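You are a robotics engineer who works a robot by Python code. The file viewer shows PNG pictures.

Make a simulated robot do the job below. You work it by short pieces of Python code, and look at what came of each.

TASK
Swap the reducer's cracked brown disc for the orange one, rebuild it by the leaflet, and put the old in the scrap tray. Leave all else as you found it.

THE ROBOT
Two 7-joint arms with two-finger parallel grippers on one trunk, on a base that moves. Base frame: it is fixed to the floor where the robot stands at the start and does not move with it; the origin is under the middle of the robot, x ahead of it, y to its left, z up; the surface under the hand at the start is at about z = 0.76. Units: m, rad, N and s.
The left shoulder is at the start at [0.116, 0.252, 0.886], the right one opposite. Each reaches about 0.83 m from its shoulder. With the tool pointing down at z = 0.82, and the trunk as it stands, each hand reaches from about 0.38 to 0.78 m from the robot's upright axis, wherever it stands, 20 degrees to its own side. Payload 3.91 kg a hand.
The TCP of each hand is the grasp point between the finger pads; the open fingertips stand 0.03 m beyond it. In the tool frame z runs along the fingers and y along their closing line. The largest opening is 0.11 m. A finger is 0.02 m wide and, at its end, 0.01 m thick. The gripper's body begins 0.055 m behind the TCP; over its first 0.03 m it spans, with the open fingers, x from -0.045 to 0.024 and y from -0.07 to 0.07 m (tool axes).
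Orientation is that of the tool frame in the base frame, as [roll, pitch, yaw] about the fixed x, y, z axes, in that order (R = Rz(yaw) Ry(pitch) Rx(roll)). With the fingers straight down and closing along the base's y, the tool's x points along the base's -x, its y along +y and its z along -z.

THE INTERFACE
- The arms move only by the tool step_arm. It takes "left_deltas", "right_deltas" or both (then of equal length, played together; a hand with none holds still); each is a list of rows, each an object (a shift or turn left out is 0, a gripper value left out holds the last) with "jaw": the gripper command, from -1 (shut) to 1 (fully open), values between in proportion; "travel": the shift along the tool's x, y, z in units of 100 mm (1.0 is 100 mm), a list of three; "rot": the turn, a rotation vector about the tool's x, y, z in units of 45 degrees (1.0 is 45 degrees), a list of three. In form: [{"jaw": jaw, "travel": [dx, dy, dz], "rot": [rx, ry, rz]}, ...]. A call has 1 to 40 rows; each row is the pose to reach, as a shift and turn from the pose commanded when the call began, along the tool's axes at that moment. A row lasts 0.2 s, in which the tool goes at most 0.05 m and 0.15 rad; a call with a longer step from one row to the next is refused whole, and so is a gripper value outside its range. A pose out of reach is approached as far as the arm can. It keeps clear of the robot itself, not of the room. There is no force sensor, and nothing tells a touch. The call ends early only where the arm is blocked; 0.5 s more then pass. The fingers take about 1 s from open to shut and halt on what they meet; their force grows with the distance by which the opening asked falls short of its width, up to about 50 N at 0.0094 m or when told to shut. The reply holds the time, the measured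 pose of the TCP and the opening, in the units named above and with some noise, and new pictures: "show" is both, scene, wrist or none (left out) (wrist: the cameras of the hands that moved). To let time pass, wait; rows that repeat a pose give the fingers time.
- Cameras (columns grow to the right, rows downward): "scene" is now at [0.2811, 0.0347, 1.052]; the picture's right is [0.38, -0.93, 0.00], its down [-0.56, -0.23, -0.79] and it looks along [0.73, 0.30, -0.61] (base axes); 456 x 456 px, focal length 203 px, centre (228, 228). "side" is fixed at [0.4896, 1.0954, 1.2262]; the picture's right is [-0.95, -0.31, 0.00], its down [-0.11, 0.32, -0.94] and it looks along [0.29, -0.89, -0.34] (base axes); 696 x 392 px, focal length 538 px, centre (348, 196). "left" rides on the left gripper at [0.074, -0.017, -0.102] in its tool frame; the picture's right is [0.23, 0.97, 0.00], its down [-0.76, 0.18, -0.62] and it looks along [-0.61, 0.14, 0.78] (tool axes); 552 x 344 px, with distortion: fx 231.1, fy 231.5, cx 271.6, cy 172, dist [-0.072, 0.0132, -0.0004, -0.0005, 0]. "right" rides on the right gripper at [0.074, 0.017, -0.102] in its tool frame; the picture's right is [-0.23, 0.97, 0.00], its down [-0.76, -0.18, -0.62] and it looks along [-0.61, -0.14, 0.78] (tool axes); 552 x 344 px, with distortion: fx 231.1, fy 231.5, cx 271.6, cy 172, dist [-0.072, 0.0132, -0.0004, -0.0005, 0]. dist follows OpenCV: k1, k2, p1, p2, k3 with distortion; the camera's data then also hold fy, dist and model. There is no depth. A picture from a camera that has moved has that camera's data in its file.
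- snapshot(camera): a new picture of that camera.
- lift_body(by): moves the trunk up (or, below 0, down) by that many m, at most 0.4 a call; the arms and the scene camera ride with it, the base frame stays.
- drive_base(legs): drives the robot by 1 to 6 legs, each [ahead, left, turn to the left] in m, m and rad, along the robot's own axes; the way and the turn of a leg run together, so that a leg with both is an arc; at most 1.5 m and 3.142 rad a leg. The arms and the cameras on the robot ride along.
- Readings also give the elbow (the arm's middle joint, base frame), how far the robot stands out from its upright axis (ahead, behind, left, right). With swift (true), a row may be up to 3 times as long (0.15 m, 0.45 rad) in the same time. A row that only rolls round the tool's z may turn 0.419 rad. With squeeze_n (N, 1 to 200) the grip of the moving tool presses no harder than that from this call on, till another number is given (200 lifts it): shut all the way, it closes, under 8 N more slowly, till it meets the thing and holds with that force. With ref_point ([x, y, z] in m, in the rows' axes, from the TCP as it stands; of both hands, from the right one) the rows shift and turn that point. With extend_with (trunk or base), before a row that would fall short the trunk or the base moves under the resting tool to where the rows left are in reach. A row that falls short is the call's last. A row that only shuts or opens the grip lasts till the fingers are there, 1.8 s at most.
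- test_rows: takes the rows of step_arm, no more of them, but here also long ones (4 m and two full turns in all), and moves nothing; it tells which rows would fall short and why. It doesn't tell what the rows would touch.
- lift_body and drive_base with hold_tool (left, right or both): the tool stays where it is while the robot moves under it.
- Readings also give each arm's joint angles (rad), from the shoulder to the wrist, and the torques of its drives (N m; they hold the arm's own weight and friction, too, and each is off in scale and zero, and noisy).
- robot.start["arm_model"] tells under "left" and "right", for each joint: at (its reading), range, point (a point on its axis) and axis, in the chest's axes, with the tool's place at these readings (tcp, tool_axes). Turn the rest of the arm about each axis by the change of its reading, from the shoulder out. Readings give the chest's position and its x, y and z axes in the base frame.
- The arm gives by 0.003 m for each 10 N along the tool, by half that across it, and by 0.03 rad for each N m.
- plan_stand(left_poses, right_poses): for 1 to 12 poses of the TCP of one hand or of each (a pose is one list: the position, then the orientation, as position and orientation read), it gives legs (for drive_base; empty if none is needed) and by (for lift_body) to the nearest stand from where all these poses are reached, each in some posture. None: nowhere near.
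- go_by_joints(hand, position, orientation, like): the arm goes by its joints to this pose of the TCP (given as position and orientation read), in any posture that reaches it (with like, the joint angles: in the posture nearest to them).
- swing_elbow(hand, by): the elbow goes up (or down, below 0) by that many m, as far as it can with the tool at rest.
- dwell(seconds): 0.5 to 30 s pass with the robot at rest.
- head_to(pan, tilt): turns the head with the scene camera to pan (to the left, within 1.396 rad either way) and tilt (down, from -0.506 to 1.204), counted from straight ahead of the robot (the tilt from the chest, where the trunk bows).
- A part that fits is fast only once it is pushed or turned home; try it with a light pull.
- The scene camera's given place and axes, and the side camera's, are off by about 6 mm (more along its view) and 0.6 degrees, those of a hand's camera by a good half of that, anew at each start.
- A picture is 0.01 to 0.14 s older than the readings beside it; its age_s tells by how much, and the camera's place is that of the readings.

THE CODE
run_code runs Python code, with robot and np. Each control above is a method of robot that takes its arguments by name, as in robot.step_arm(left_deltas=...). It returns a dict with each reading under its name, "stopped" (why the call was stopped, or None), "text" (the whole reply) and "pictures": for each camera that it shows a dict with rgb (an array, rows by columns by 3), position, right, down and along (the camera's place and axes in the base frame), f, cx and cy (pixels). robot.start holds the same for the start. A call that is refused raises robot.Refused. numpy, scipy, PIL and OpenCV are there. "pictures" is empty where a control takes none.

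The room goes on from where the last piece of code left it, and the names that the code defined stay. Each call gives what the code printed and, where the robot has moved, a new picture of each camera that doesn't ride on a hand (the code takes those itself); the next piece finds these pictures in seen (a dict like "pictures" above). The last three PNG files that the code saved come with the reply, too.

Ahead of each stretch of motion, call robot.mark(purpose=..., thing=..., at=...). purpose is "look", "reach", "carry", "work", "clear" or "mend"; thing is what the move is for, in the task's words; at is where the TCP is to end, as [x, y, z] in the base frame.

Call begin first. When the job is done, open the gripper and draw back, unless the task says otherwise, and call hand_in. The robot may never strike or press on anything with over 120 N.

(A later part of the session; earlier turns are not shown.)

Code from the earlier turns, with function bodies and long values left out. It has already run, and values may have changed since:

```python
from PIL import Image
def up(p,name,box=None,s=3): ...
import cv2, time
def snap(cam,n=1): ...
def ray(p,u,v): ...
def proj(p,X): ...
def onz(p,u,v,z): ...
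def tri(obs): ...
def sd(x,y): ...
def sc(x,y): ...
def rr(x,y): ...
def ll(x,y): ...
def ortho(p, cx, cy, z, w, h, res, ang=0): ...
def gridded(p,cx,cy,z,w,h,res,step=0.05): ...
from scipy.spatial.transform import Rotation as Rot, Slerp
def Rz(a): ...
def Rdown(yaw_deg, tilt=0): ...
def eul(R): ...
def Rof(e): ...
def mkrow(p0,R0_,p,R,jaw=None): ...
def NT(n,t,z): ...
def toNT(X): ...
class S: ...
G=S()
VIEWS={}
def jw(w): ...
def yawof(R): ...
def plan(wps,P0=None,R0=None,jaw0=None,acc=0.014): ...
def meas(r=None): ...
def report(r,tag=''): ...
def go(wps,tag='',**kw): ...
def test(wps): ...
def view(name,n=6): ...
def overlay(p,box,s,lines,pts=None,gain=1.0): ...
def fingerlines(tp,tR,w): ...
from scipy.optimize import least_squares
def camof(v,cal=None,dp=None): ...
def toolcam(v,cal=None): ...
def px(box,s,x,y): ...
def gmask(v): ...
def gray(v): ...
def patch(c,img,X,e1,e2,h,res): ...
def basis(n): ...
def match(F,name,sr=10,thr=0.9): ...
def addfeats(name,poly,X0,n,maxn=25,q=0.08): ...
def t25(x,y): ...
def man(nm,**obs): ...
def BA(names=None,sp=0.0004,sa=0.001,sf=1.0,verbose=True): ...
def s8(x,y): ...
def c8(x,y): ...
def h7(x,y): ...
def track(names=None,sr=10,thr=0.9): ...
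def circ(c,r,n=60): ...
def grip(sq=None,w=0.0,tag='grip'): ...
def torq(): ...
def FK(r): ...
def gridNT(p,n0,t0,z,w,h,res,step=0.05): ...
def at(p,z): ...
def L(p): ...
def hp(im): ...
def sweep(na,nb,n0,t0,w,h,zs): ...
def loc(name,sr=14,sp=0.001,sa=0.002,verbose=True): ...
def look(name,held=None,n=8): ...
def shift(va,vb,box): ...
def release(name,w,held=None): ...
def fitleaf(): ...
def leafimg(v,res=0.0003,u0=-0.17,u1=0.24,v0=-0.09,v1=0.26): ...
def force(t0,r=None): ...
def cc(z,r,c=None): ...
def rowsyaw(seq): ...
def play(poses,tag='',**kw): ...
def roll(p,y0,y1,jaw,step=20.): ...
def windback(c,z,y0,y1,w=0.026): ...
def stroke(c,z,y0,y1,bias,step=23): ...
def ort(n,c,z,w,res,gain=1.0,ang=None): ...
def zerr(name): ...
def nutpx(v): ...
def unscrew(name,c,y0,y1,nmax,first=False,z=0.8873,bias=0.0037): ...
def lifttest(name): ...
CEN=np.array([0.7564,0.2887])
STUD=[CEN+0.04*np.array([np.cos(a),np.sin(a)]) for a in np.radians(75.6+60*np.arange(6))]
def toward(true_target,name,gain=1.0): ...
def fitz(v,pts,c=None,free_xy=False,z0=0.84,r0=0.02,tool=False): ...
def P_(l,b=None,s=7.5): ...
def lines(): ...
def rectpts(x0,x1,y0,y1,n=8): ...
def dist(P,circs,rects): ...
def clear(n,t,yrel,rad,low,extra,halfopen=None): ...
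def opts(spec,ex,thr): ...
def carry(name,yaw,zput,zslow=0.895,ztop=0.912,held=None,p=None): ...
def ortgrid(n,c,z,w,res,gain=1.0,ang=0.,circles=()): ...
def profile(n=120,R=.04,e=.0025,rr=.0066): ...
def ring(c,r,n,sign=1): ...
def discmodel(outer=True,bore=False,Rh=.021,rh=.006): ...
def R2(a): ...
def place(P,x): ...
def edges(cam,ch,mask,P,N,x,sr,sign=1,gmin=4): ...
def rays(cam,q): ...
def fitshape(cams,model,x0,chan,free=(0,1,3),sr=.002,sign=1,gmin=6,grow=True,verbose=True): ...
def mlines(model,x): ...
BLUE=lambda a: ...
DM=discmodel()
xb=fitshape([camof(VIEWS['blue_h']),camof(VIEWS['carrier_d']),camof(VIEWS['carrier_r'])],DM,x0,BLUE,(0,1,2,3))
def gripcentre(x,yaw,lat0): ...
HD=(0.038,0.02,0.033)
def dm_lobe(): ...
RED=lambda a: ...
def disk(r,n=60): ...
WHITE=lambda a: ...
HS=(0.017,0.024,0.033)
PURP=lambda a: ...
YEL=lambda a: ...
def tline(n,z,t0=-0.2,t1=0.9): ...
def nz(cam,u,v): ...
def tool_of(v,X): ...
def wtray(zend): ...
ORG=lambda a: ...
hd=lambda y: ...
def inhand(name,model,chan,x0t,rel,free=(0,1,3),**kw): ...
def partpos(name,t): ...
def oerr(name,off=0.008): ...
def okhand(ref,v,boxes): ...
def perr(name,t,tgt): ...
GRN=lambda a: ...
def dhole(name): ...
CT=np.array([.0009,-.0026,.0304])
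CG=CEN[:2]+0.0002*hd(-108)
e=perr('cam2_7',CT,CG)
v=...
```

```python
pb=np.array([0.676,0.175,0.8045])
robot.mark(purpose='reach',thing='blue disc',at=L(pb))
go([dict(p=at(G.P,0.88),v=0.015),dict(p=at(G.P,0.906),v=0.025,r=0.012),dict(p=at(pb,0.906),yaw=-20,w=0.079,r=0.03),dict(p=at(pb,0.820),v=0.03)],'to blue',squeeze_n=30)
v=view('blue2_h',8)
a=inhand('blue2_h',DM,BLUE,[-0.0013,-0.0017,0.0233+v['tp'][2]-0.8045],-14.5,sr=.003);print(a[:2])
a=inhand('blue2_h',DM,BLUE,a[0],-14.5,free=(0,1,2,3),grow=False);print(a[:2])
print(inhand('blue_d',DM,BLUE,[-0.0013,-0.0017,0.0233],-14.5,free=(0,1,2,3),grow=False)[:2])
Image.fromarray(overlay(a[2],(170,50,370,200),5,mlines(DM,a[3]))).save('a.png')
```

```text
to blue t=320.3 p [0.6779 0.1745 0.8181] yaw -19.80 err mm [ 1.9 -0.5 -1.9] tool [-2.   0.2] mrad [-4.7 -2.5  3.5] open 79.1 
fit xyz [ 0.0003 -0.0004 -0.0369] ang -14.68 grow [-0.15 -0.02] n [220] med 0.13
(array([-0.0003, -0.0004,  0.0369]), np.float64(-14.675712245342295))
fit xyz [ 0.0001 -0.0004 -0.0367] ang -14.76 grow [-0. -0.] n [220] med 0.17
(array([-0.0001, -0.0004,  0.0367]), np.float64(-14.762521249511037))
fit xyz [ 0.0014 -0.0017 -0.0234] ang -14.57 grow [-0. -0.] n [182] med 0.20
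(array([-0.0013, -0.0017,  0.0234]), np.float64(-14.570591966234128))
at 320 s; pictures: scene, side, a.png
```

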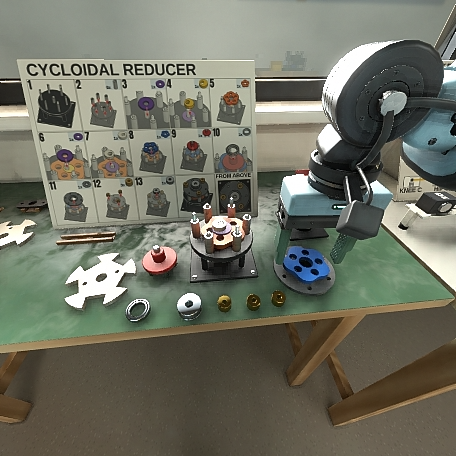

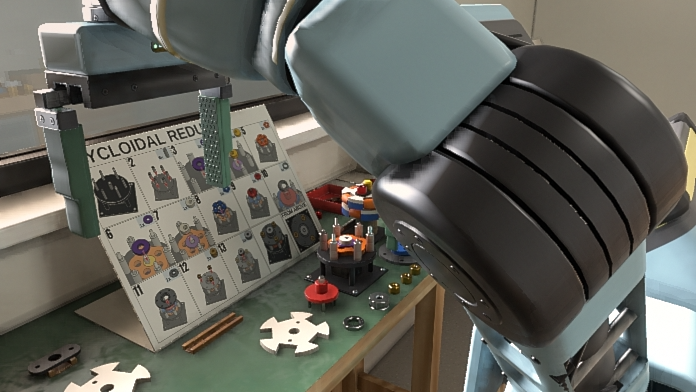

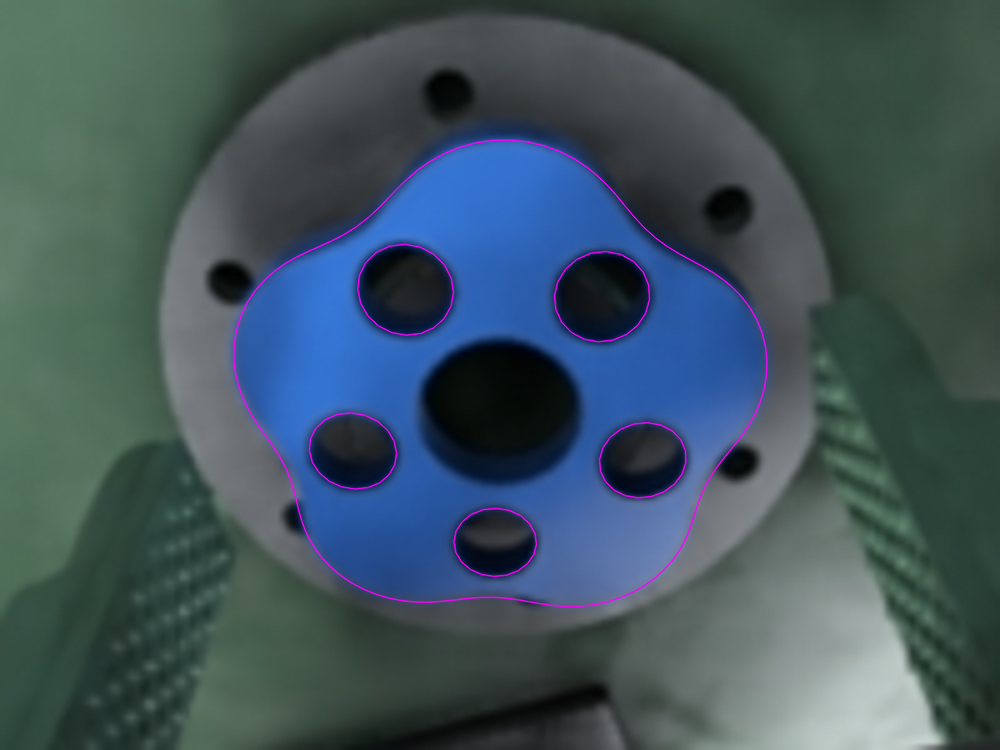

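```python
go([dict(p=at(G.P+Rdown(-20)@[0.0003,0.0011,0],0.8035),v=0.006)],'down')
grip(22);v=view('blue2_g',8)
a=inhand('blue2_g',DM,BLUE,[-0.0013,-0.0017,0.0225],-14.5,free=(0,1,2,3),grow=False);print(a[:2])
BT,BREL=a[0],a[1]
WC=np.array([0.7576,0.2912]);XB=np.r_[0.6*xb[:2]+0.4*WC,xb[2:]]
yb=np.degrees(xb[3])-BREL;pt=XB[:3]-Rdown(yb)@BT;print(pt,yb)
robot.mark(purpose='carry',thing='blue disc',at=L(pt))
pq=pt+[0.0003,-0.0008,0]
go([dict(p=at(G.P,0.812),v=0.008),dict(p=at(G.P,0.910),v=0.03,r=0.025),dict(p=at(pq,0.910),yaw=yb,v=0.035,r=0.012),dict(p=at(pq,0.893),v=0.008)],'over reducer')
v=look('blue2_1',HD)
a=inhand('blue2_1',DM,BLUE,BT,BREL,free=(0,1,2,3),grow=False);print(a[:2])
t0=torq();BB=BT+[0,0,.008];e=perr('blue2_1',BB,XB)
up(v,'a.png',(170,30,370,220),4)
```

```text
down t=321.4 p [0.6761 0.1764 0.8038] yaw -19.80 err mm [0.  0.3 0.3] tool [0.1 0.2] mrad [-4.7 -2.5  3.5] open 79.1 
grip t=322.4 p [0.6762 0.1763 0.8037] yaw -19.80 err mm [0.1 0.2 0.2] tool [-0.   0.2] mrad [-4.7 -2.5  3.5] open 67.5 
fit xyz [ 0.0016 -0.0018 -0.0221] ang -14.81 grow [-0. -0.] n [181] med 0.20
(array([-0.0016, -0.0018,  0.0221]), np.float64(-14.81492048050709))
[0.7552 0.2922 0.8557] 17.88821642039781
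over reducer t=325.4 p [0.7548 0.2931 0.8939] yaw 17.91 err mm [-0.7  1.7  0.9] tool [0.1 1.9] mrad [-4.   0.8  0.4] open 67.5 
blue2_1 loc [0.7556 0.2927 0.8934] yaw 17.91 true-cmd [0.1 1.3 0.4] rot [-4.9 -0.   0.3] FK-true [-1.5 -0.5 -0.8] n 24 med 0.12
fit xyz [ 0.0013 -0.0018 -0.0215] ang -14.71 grow [-0. -0.] n [180] med 0.19
(array([-0.0013, -0.0018,  0.0215]), np.float64(-14.707646293812301))
 err xy [0.45 0.37] bottom z 0.8633 F [0. 0. 0.]
at 325 s; pictures: scene, side, a.png
```

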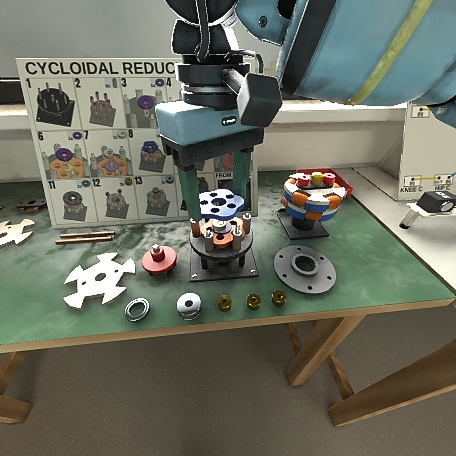

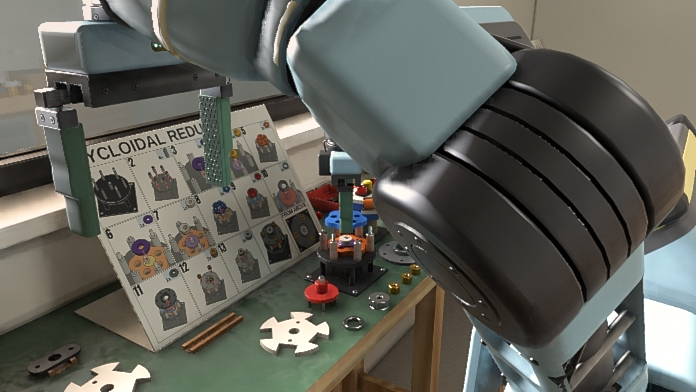

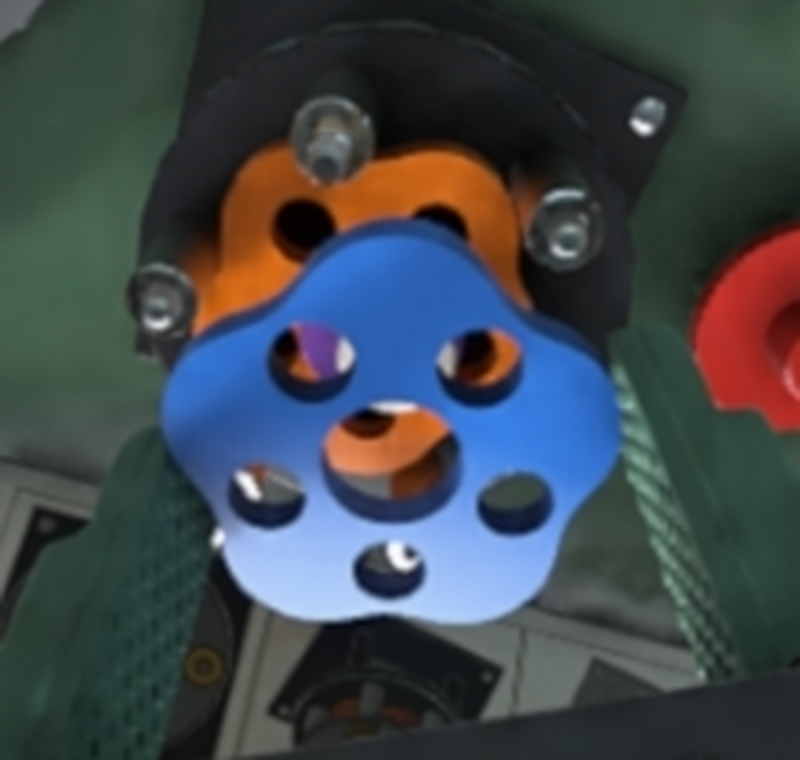

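```python
BT=np.array([-.00155,-.0018,.022]);BB=BT+[0,0,.008];BREL=-14.75
BX=[(243,107,268,132),(280,108,304,133),(226,144,248,164),(288,146,310,166),(257,163,279,182)]
go([dict(p=G.P-np.r_[e[:2]*.5,e[2]-0.8450],v=0.005)],'lower');v=look('blue2_2',HD);e=perr('blue2_2',BB,XB)
k=2
while np.hypot(*e[:2])>0.0004 and k<4:
    k+=1;go([dict(p=G.P-np.r_[e[:2]*.6,0.0006],v=0.002)],'centre');v=look('blue2_%d'%k,HD);e=perr('blue2_%d'%k,BB,XB)
if np.hypot(*e[:2])<=0.0005:
    go([dict(p=G.P-np.r_[e[:2]*.5,e[2]-0.8360],v=0.0015)],'in');v=look('blue2_5',HD);e=perr('blue2_5',BB,XB);okhand('blue2_1',v,BX)
Image.fromarray(overlay(camof(v),(190,50,350,200),6,[cc(0.8338,0.011,WC)])).save('a.png')
```

```text
lower t=326.7 p [0.7564 0.2918 0.8743] yaw 17.91 err mm [ 1.1  0.6 -0.4] tool [-1.3  0.3] mrad [-4.   0.8  0.4] open 67.5 
blue2_2 loc [0.7566 0.2922 0.8737] yaw 17.89 true-cmd [ 1.3  1.  -1. ] rot [-4.3  0.   0.1] FK-true [-1.7 -0.2 -0.5] n 23 med 0.14
 err xy [ 1.34 -0.14] bottom z 0.8437 F [-0.2  0.   0.9]
centre t=327.2 p [0.7552 0.2904 0.8721] yaw 17.91 err mm [ 0.7 -0.9 -2. ] tool [-0.4 -1. ] mrad [-4.   0.8  0.4] open 67.5 
blue2_3 loc [0.7554 0.2913 0.8725] yaw 17.91 true-cmd [ 0.9  0.1 -1.7] rot [-3.6  0.1  0.4] FK-true [-1.6 -0.1 -0.5] n 23 med 0.12
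 err xy [ 0.12 -0.98] bottom z 0.8425 F [-0.8  0.   0.8]
centre t=327.5 p [0.7552 0.2904 0.8721] yaw 17.91 err mm [ 0.8 -1.4 -1.4] tool [-0.3 -1.6] mrad [-4.   0.8  0.4] open 67.5 
blue2_4 loc [0.7554 0.2913 0.8725] yaw 17.89 true-cmd [ 1.  -0.5 -1. ] rot [-3.7  0.2  0.1] FK-true [-1.7 -0.2 -0.5] n 23 med 0.12
 err xy [ 0.14 -0.96] bottom z 0.8425 F [-0.9 -0.3  2. ]
at 328 s; pictures: scene, side, a.png
```

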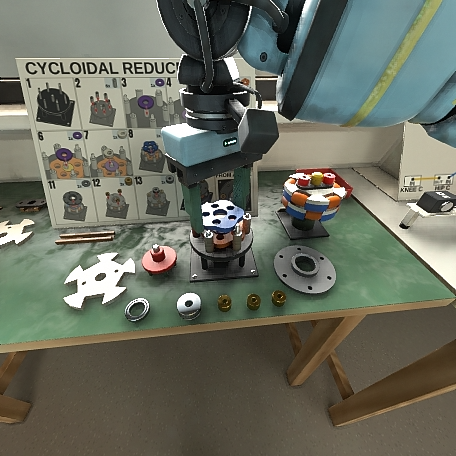

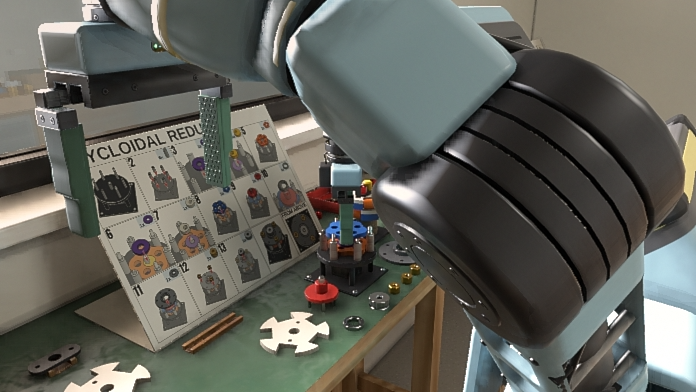

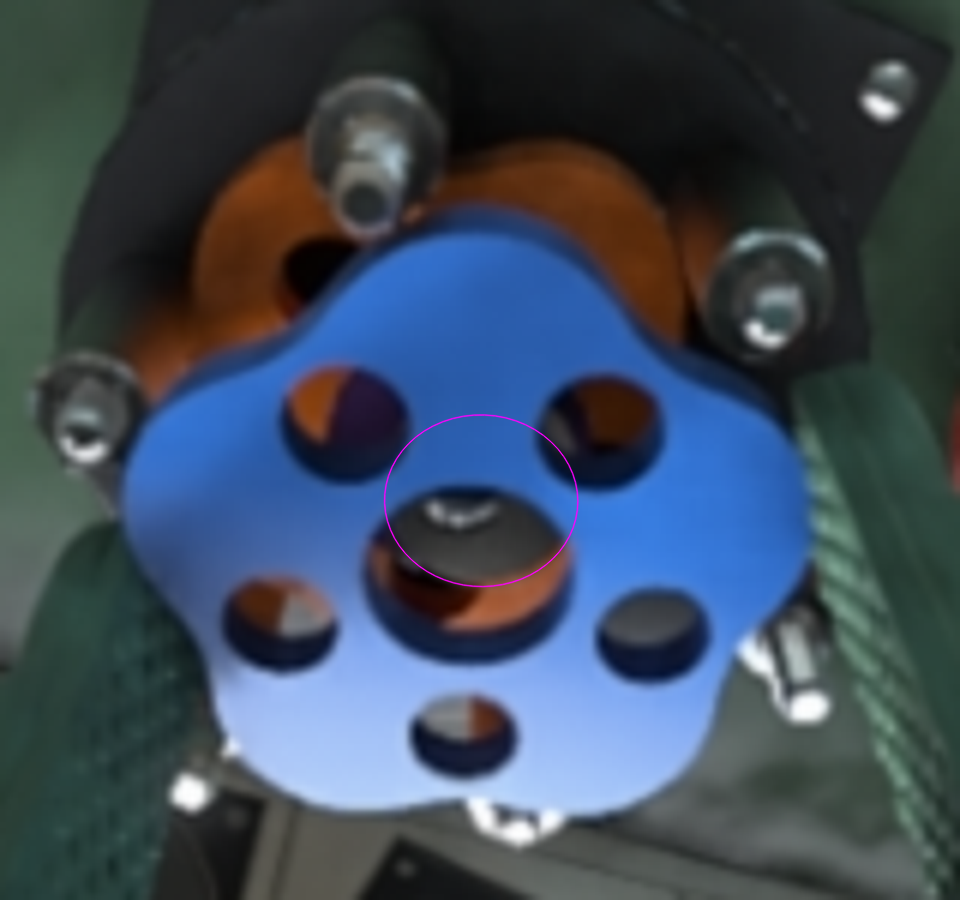

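```python
go([dict(p=G.P+[0.0002,0.0004,-0.0008],v=0.001)],'centre');v=look('blue2_5',HD);e=perr('blue2_5',BB,XB);d=okhand('blue2_1',v,BX)
if np.hypot(*e[:2])<=0.0007 and d<.7:
    go([dict(p=G.P-np.r_[e[:2]*.5,e[2]-0.8360],v=0.0015)],'in');v=look('blue2_6',HD);e=perr('blue2_6',BB,XB);okhand('blue2_1',v,BX)
Image.fromarray(overlay(camof(v),(190,50,350,200),6,[cc(0.8338,0.011,WC)])).save('a.png')
```

```text
centre t=327.9 p [0.755  0.2933 0.8719] yaw 17.91 err mm [ 0.4  1.1 -0.8] tool [-0.7  0.9] mrad [-4.   0.8  0.4] open 67.5 
blue2_5 loc [0.7548 0.2927 0.8723] yaw 17.91 true-cmd [ 0.2  0.5 -0.4] rot [-3.9  0.3  0.3] FK-true [-1.6 -0.7 -0.5] n 23 med 0.10
 err xy [-0.43  0.43] bottom z 0.8423 F [-1.   0.2  1.9]
 in-hand [[1.375, -8.0], [-0.375, -0.625], [0.25, 0.0], [0.0, 0.0], [-0.125, -0.125]]
at 328 s; pictures: scene, side, a.png
```

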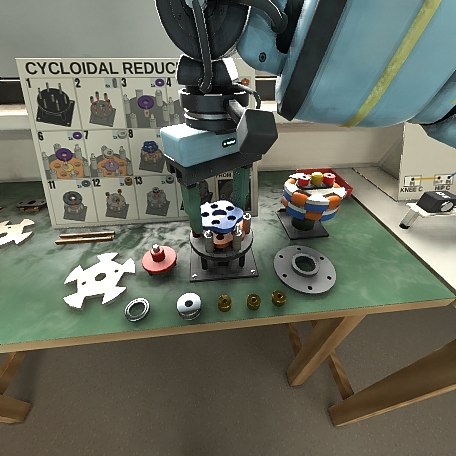

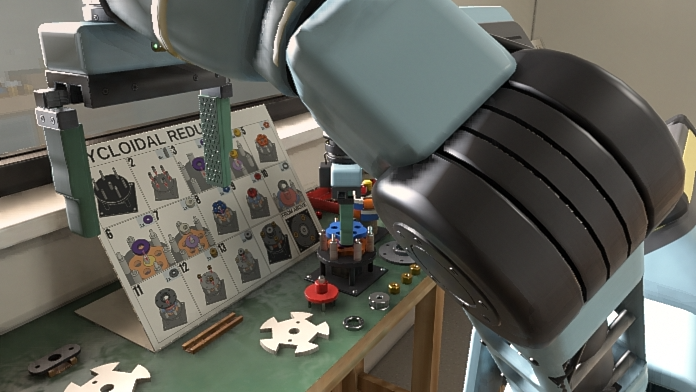

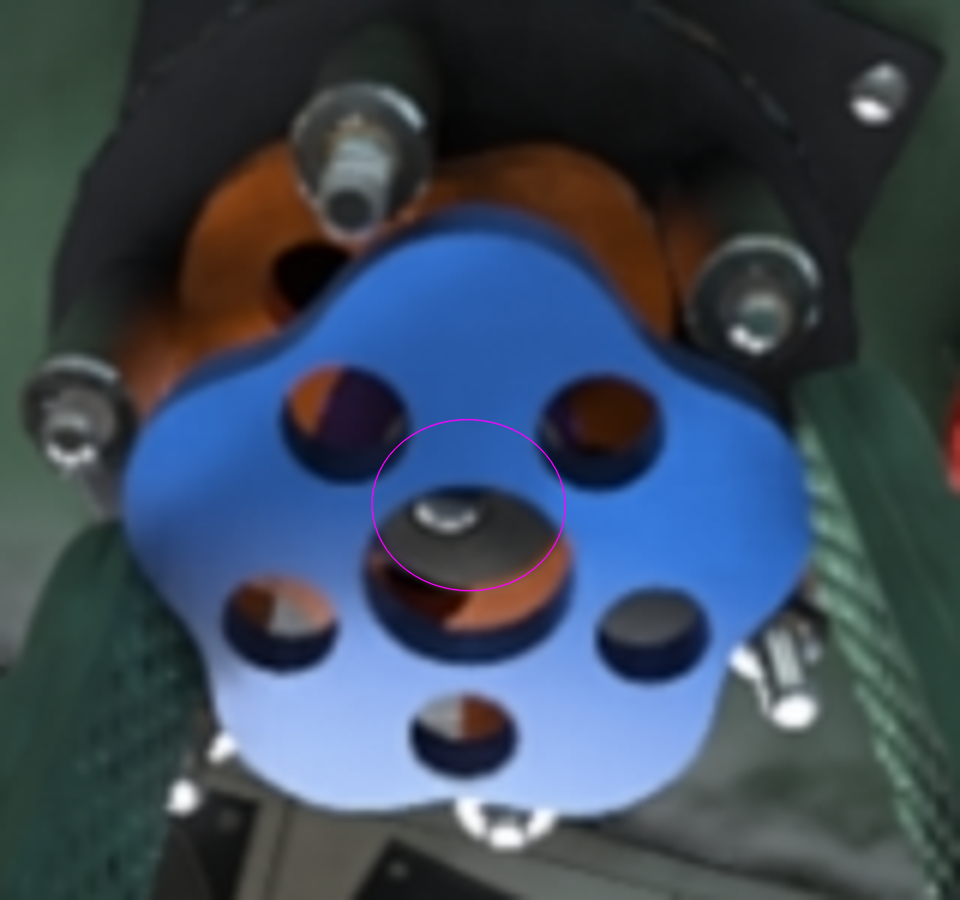

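```python
def bchk(n):
    a=inhand(n,DM,BLUE,BT,BREL,verbose=False);print(' in hand',np.round(a[0]*1000,2),round(a[1],2));return a
go([dict(p=G.P-np.r_[e[:2]*.3,e[2]-0.8360],v=0.0015)],'in');v=look('blue2_6',HD);e=perr('blue2_6',BB,XB);a=bchk('blue2_6')
Image.fromarray(overlay(camof(v),(190,50,350,200),6,[cc(0.8338,0.011,WC)])).save('a.png')
```

```text
in t=329.3 p [0.7544 0.2928 0.8685] yaw 17.80 err mm [-0.3  0.7  2.1] tool [0.1 0.8] mrad [ 8.5  1.7 -1.6] open 67.5 
blue2_6 loc [0.754  0.2927 0.8684] yaw 17.86 true-cmd [-0.8  0.6  2. ] rot [ 7.7  1.3 -0.4] FK-true [-2.1 -0.3 -0.5] n 23 med 0.10
 err xy [-1.33  0.79] bottom z 0.8384 F [-1.6 -1.1 -5.9]
 in hand [-0.88 -1.82 22.  ] -14.92
at 329 s; pictures: scene, side, a.png
```

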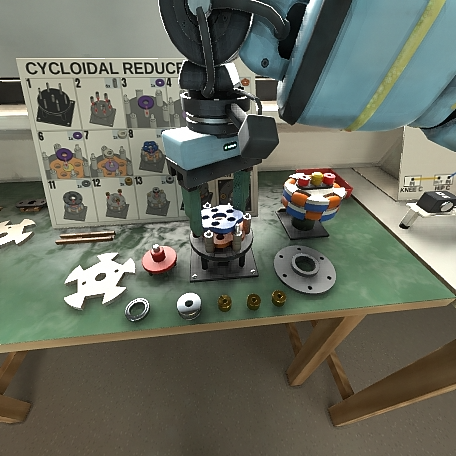

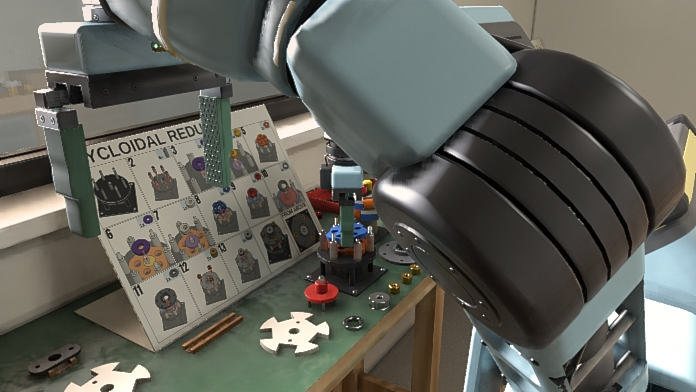

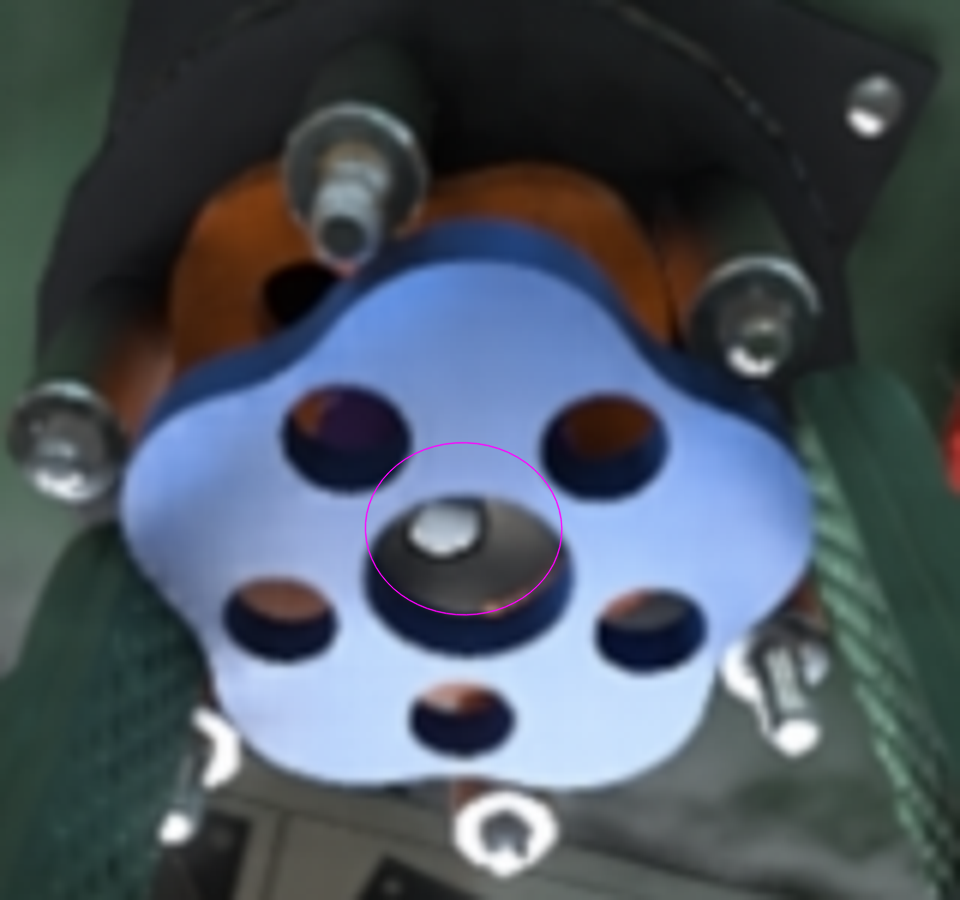

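```python
def fit6(name,model,chan,x0,tilt0=(0,0),fixz=False):
    cam=camof(VIEWS[name]);P,N,g=model;P3=np.c_[P,np.zeros(len(P))];N3=np.c_[N,np.zeros(len(P))]
    vv=dict(cam);vv.pop('held',None);gm=gmask(vv);im=cv2.GaussianBlur(chan(cam['rgb'].astype(np.float32)),(0,0),.5)
    q=np.r_[x0[:3]*1000,np.degrees(x0[3]),tilt0]
    Rq=lambda q:Rot.from_rotvec(np.radians([q[4],q[5],0])).as_matrix()@Rot.from_euler('z',q[3],degrees=True).as_matrix()
    from scipy.ndimage import map_coordinates as mc
    for sr in(3.,2.,1.5):
        X=P3@Rq(q).T+q[:3]/1000;u=proj(cam,X);n=proj(cam,X+1e-4*N3@Rq(q).T)-u;n/=np.linalg.norm(n,axis=1)[:,None]
        s=np.arange(-sr,sr+.01,.1);S=u[:,None]+s[None,:,None]*n[:,None];pr=mc(im,[S[...,1],S[...,0]],order=3);gr=-np.gradient(pr,axis=1)*10
        k=gr.argmax(1);ok=(gr.max(1)>12)&(k>0)&(k<len(s)-1);o=u+s[k][:,None]*n
        f=lambda q:(((proj(cam,P3@Rq(q).T+q[:3]/1000)-o)*n).sum(1))[ok]
        r=least_squares(f,q,loss='cauchy',f_scale=.2);q=r.x
    print(name,'c',np.round(q[:3],2),'ang %.1f tilt(x,y) %.1f %.1f'%tuple(q[3:]),'n',ok.sum(),'med %.2f'%np.median(np.abs(r.fun)));return q[:3]/1000,Rq(q)
def clear(c,R,dz=0):
    O=np.c_[profile(720)[0],np.zeros(720)];out=[]
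    for s in STUD:
        d=[];
        for h in(0,-.004,-.008):
            X=(O+[0,0,h])@R.T+c;r=np.hypot(*(X[:,:2]-s[:2]).T)-.0062;k=r.argmin();d.append('%.2f@%.4f'%(r[k]*1000,X[k,2]))
        print('  %.0f'%(np.degrees(np.arctan2(*(s[:2]-CEN[:2])[::-1]))%360),d)
for n,t in(('blue2_5',(0,0)),('blue2_6',(-2.5,8))):
    c_,R_=fit6(n,DM,BLUE,np.r_[partpos(n,BT),xb[3]],t);clear(c_,R_)
print('seated');clear(xb[:3],Rot.from_euler('z',xb[3]).as_matrix())
P,N,g=DM;X=np.c_[P,np.zeros(len(P))]@R_.T+c_
Image.fromarray(overlay(camof(VIEWS['blue2_6']),(190,50,350,200),6,[X[g==i] for i in range(6)])).save('a.png')
```

```text
blue2_5 c [756.61 291.37 850.7 ] ang 3.1 tilt(x,y) -0.2 -0.0 n 213 med 0.21
  76 ['0.26@0.8506', '0.28@0.8466', '0.29@0.8426']
  136 ['0.03@0.8506', '0.03@0.8466', '0.04@0.8426']
  196 ['0.26@0.8507', '0.25@0.8467', '0.24@0.8427']
  256 ['0.55@0.8508', '0.54@0.8468', '0.52@0.8428']
  316 ['0.76@0.8508', '0.74@0.8468', '0.73@0.8428']
  16 ['0.74@0.8507', '0.73@0.8467', '0.73@0.8427']
blue2_6 c [756.2  291.69 846.34] ang 2.6 tilt(x,y) -0.6 8.3 n 216 med 0.21
  76 ['0.10@0.8447', '0.27@0.8407', '0.41@0.8366']
  136 ['-0.16@0.8494', '-0.67@0.8454', '-1.19@0.8415']
  196 ['0.49@0.8512', '-0.01@0.8473', '-0.52@0.8433']
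  256 ['0.82@0.8480', '0.67@0.8439', '0.53@0.8399']
  316 ['1.28@0.8430', '1.56@0.8390', '1.85@0.8350']
  16 ['1.39@0.8417', '1.96@0.8377', '2.53@0.8338']
seated
  76 ['0.71@0.8336', '0.71@0.8296', '0.71@0.8256']
  136 ['0.69@0.8336', '0.69@0.8296', '0.69@0.8256']
  196 ['0.35@0.8336', '0.35@0.8296', '0.35@0.8256']
  256 ['0.08@0.8336', '0.08@0.8296', '0.08@0.8256']
  316 ['-0.00@0.8336', '-0.00@0.8296', '-0.00@0.8256']
  16 ['0.20@0.8336', '0.20@0.8296', '0.20@0.8256']
at 329 s; pictures: a.png
```

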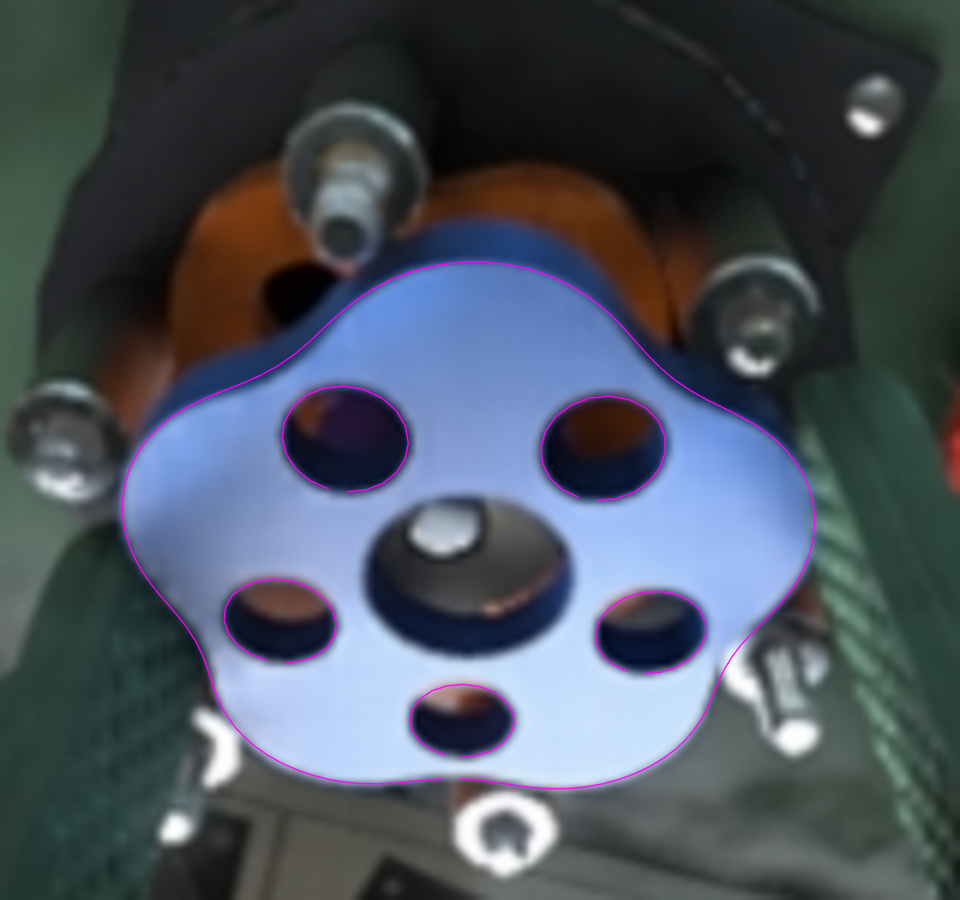

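```python
robot.mark(purpose='mend',thing='blue disc',at=L(G.P+[0.0006,-0.0005,0.0025]))
go([dict(p=G.P+[0.0007,-0.0005,0.0025],v=0.0015)],'ease');v=look('blue2_7',HD);e=perr('blue2_7',BB,XB)
c_,R_=fit6('blue2_7',DM,BLUE,np.r_[partpos('blue2_7',BT),xb[3]],(-.6,8));clear(c_,R_)
```

```text
ease t=330.0 p [0.7549 0.2913 0.8683] yaw 17.85 err mm [-0.5 -0.3 -0.6] tool [ 0.6 -0.1] mrad [-2.4  2.4 -0.6] open 67.4 
blue2_7 loc [0.7559 0.2921 0.8687] yaw 17.82 true-cmd [ 0.5  0.5 -0.2] rot [-1.5  1.8 -1.2] FK-true [-1.  -0.2 -0.8] n 24 med 0.11
 err xy [ 0.59 -0.09] bottom z 0.8387 F [-0.5 -0.6  1.8]
blue2_7 c [758.21 290.87 846.53] ang 2.4 tilt(x,y) -1.4 9.1 n 213 med 0.20
  76 ['0.24@0.8448', '0.58@0.8408', '0.89@0.8367']
  136 ['2.05@0.8496', '1.51@0.8456', '0.97@0.8416']
  196 ['1.90@0.8521', '1.30@0.8481', '0.70@0.8442']
  256 ['0.56@0.8490', '0.28@0.8450', '0.02@0.8410']
  316 ['-0.50@0.8434', '-0.26@0.8393', '-0.02@0.8353']
  16 ['-0.66@0.8413', '-0.04@0.8373', '0.58@0.8334']
at 330 s; pictures: scene, side
```

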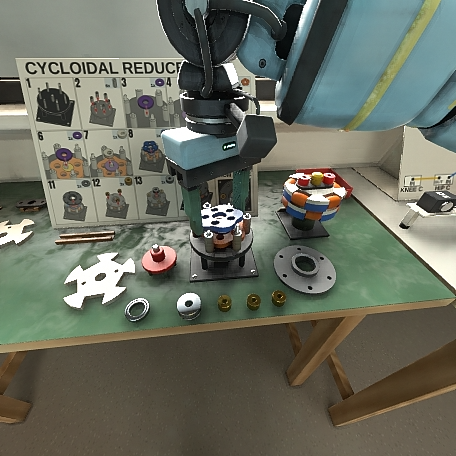

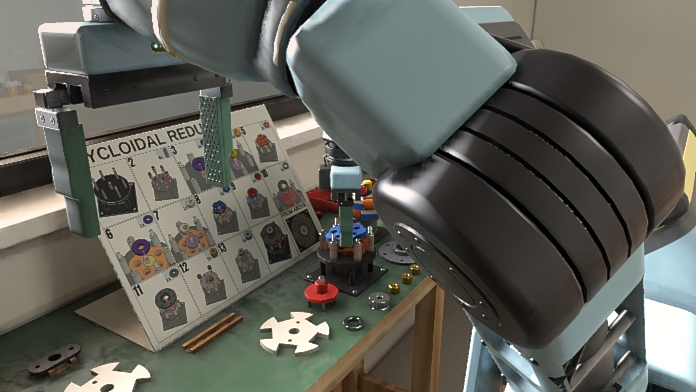

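```python
robot.mark(purpose='work',thing='blue disc',at=L(pt))
tl=(-1.4,9)
def bstep(n,d):
    global v,e,c_,R_,tl
    go([dict(p=G.P+d,v=0.001)],'in');v=look(n,HD);e=perr(n,BB,XB)
    c_,R_=fit6(n,DM,BLUE,np.r_[partpos(n,BT),xb[3]],tl);nz=R_[:,2];tl=(-np.degrees(nz[1]),np.degrees(nz[0]));print(' bottom centre - cam',np.round((c_-0.008*nz)[:2]*1000-WC*1000,2))
bstep('blue2_8',[0,0.0002,-0.0035]);clear(c_,R_)
```

```text
in t=331.1 p [0.7563 0.2928 0.8655] yaw 17.85 err mm [0.9 1.  0.1] tool [-1.1  0.7] mrad [-2.1  1.4 -0.6] open 67.4 
blue2_8 loc [0.756  0.2926 0.8654] yaw 17.91 true-cmd [ 0.6  0.8 -0. ] rot [-1.9  0.6  0.3] FK-true [-1.4 -0.8 -1.1] n 23 med 0.11
 err xy [0.77 0.4 ] bottom z 0.8354 F [-1.  -0.5  0.5]
blue2_8 c [758.38 291.37 843.24] ang 2.5 tilt(x,y) -1.4 9.1 n 220 med 0.20
 bottom centre - cam [-0.48 -0.03]
  76 ['-0.27@0.8416', '0.06@0.8375', '0.37@0.8335']
  136 ['2.00@0.8464', '1.46@0.8424', '0.91@0.8384']
  196 ['2.28@0.8488', '1.68@0.8448', '1.09@0.8409']
  256 ['1.08@0.8456', '0.81@0.8416', '0.55@0.8376']
  316 ['-0.13@0.8401', '0.09@0.8360', '0.33@0.8320']
  16 ['-0.76@0.8380', '-0.14@0.8341', '0.48@0.8301']
at 331 s; pictures: scene, side
```

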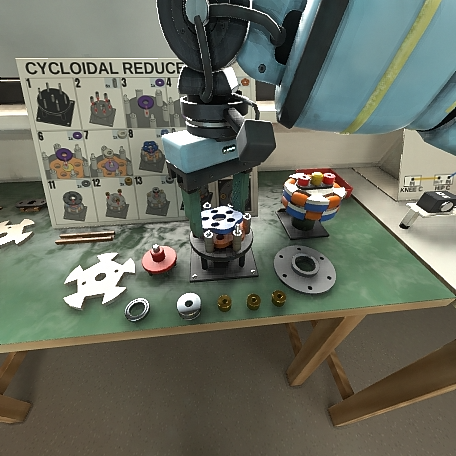

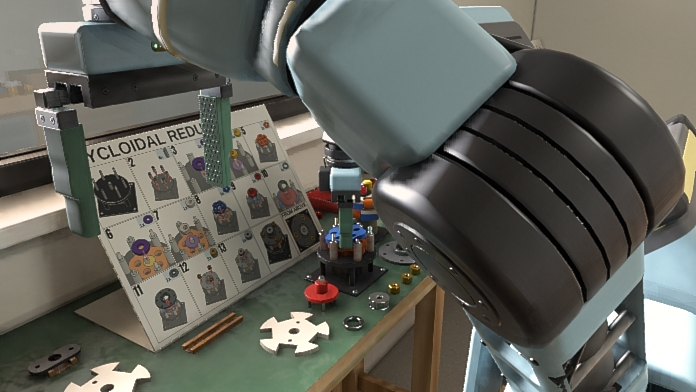

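```python
bstep('blue2_9',[-0.0002,-0.0001,-0.004])
if abs(force(t0)[2])<5 and e[2]<0.833:
    bstep('blue2_10',[-0.0002,-0.0001,-0.0035])
Image.fromarray(overlay(camof(v),(190,50,350,200),6,[cc(0.8338,0.011,WC)])).save('a.png')
```

```text
in t=332.1 p [0.7547 0.2918 0.8639] yaw 17.91 err mm [-0.5  0.1  2.5] tool [0.5 0.2] mrad [-1.5 -0.5  0.4] open 67.4 
blue2_9 loc [0.7556 0.2922 0.8638] yaw 17.90 true-cmd [0.3 0.5 2.4] rot [-1.1 -1.6  0.2] FK-true [-1.5 -0.6 -1.3] n 23 med 0.13
 err xy [ 0.36 -0.01] bottom z 0.8338 F [-1.7  0.  -3.2]
blue2_9 c [757.72 290.92 842.27] ang 2.4 tilt(x,y) -0.5 4.0 n 220 med 0.19
 bottom centre - cam [-0.44 -0.35]
at 332 s; pictures: scene, side, a.png
```

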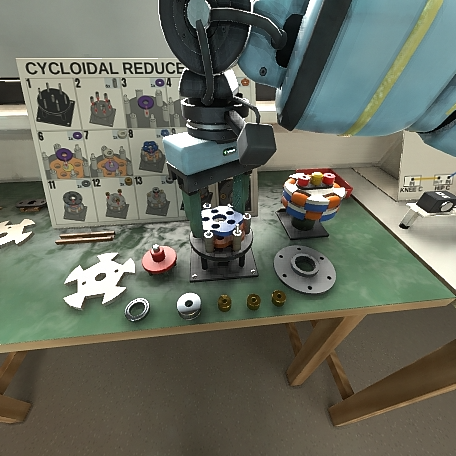

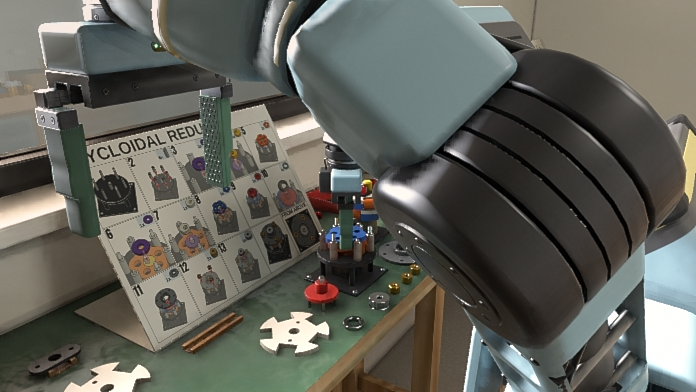

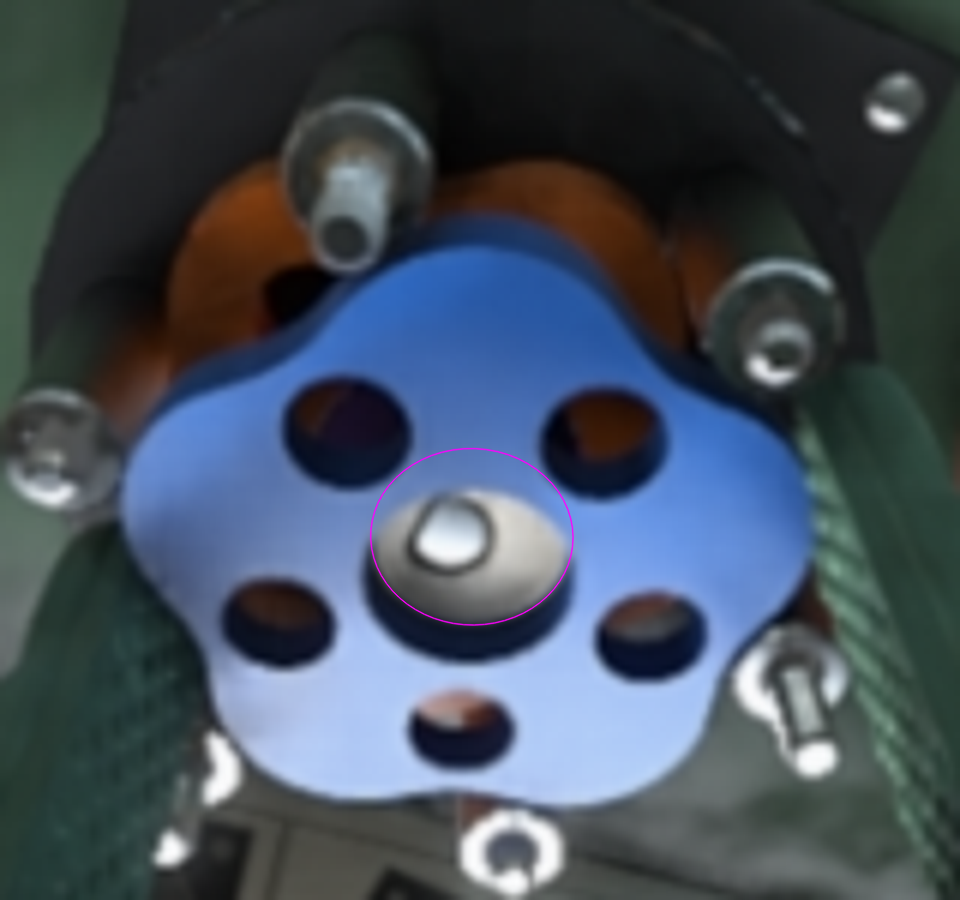

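```python
bstep('blue2_10',[0.0007,0.0003,0.0006])
```

```text
in t=332.4 p [0.7547 0.2918 0.8639] yaw 17.91 err mm [-1.2 -0.2  1.9] tool [1.2 0.2] mrad [-1.5 -0.5  0.4] open 67.4 
blue2_10 loc [0.7556 0.2922 0.8637] yaw 17.90 true-cmd [-0.3  0.2  1.7] rot [-1.3 -1.7  0.2] FK-true [-1.5 -0.6 -1.2] n 23 med 0.11
 err xy [0.39 0.02] bottom z 0.8337 F [-2.  -0.2 -3.5]
blue2_10 c [757.71 290.94 842.2 ] ang 2.4 tilt(x,y) -0.5 3.9 n 218 med 0.20
 bottom centre - cam [-0.43 -0.33]
at 332 s; pictures: scene, side
```

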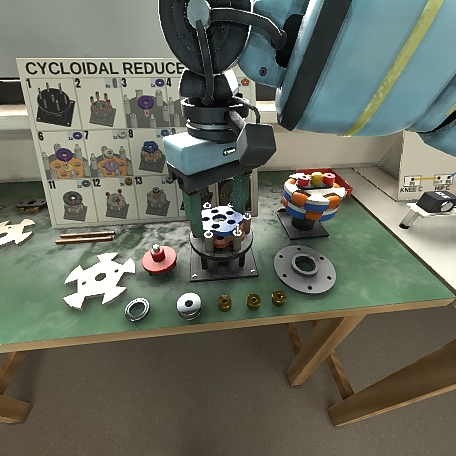

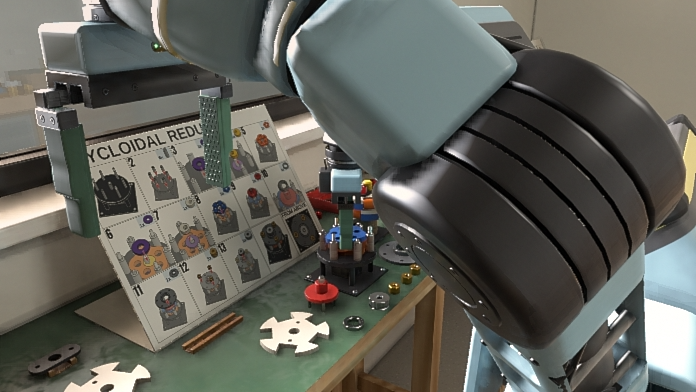

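```python
bstep('blue2_11',[0.0005,0.0002,-0.0015])
```

```text
in t=332.9 p [0.7548 0.2917 0.8635] yaw 17.91 err mm [-1.6 -0.5  3. ] tool [1.7 0. ] mrad [-1.8  0.5  0.4] open 67.4 
blue2_11 loc [0.7556 0.2922 0.8634] yaw 17.92 true-cmd [-0.8  0.   2.9] rot [-1.1 -0.7  0.6] FK-true [-1.2 -0.9 -1. ] n 23 med 0.12
 err xy [0.41 0.02] bottom z 0.8334 F [ 0.3 -0.6 -5. ]
blue2_11 c [757.73 290.94 841.94] ang 2.4 tilt(x,y) -0.2 2.7 n 218 med 0.19
 bottom centre - cam [-0.25 -0.29]
at 333 s; pictures: scene, side
```

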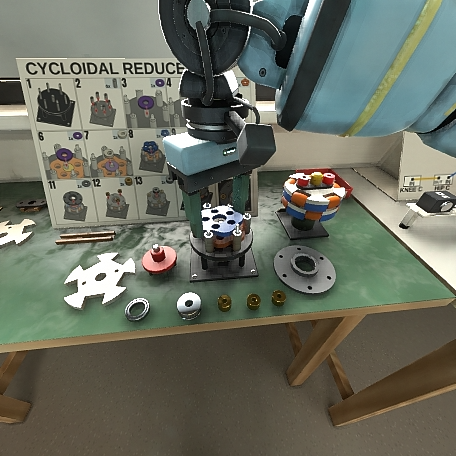

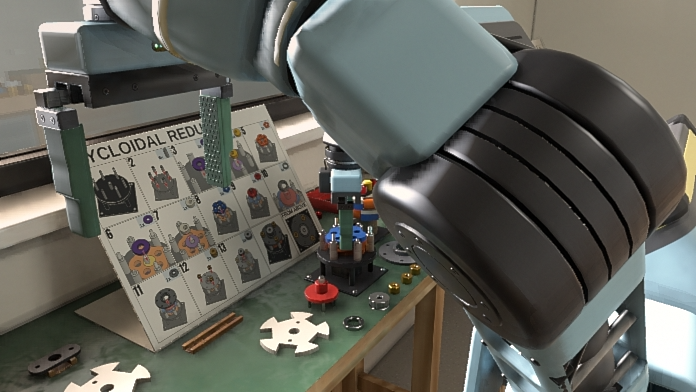

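```python
clear(c_,R_)
v=look('blue2_12',HD,24)
Image.fromarray(np.hstack([ortgrid(n,CEN,0.8336,0.04,0.00008,gain=g,circles=[(WC,.011)]) for n,g in(('cam2_r',1),('blue2_8',1.6),('blue2_12',1.2))])).save('a.png')
Image.fromarray(np.hstack([ortgrid(n,CEN,0.8336,0.04,0.00008,gain=g,circles=[(WC,.011)]) for n,g in(('blue_h',1),('blue_o',1),('blue_g',1))])).save('b.png')
for n in('blue_o','blue_g'):
    x=fitshape([camof(VIEWS[n])],DM,xb,BLUE);x=fitshape([camof(VIEWS[n])],disk(0.0115),xb,BLUE,free=(0,1),sign=-1)
    x=fitshape([camof(VIEWS[n])],disk(0.011),xb,lambda a:a[...,0],free=(0,1))
```

```text
76 ['0.29@0.8415', '0.38@0.8375', '0.46@0.8335']
  136 ['1.40@0.8429', '1.23@0.8389', '1.06@0.8349']
  196 ['1.14@0.8436', '0.97@0.8396', '0.80@0.8356']
  256 ['0.41@0.8425', '0.35@0.8385', '0.29@0.8345']
  316 ['-0.28@0.8409', '-0.20@0.8369', '-0.12@0.8329']
  16 ['-0.55@0.8404', '-0.36@0.8364', '-0.17@0.8324']
blue2_12 loc [0.7556 0.2923 0.8634] yaw 17.92 true-cmd [-0.8  0.   2.9] rot [-1.1 -0.8  0.6] FK-true [-1.2 -0.9 -0.9] n 23 med 0.12
fit xyz [0.757  0.2908 0.8336] ang 2.93 grow [-0.07 -0.17] n [198] med 0.17
fit xyz [0.7572 0.2912 0.8336] ang 3.07 grow [0.48 0.  ] n [60] med 0.07
fit xyz [0.7572 0.2913 0.8336] ang 3.07 grow [-0.07  0.  ] n [60] med 0.07
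fit xyz [0.7573 0.291  0.8336] ang 3.03 grow [-0.11 -0.31] n [183] med 0.13
fit xyz [0.7574 0.2913 0.8336] ang 3.07 grow [0.49 0.  ] n [60] med 0.02
fit xyz [0.7574 0.2913 0.8336] ang 3.07 grow [-0.06  0.  ] n [60] med 0.05
at 333 s; pictures: a.png, b.png
```

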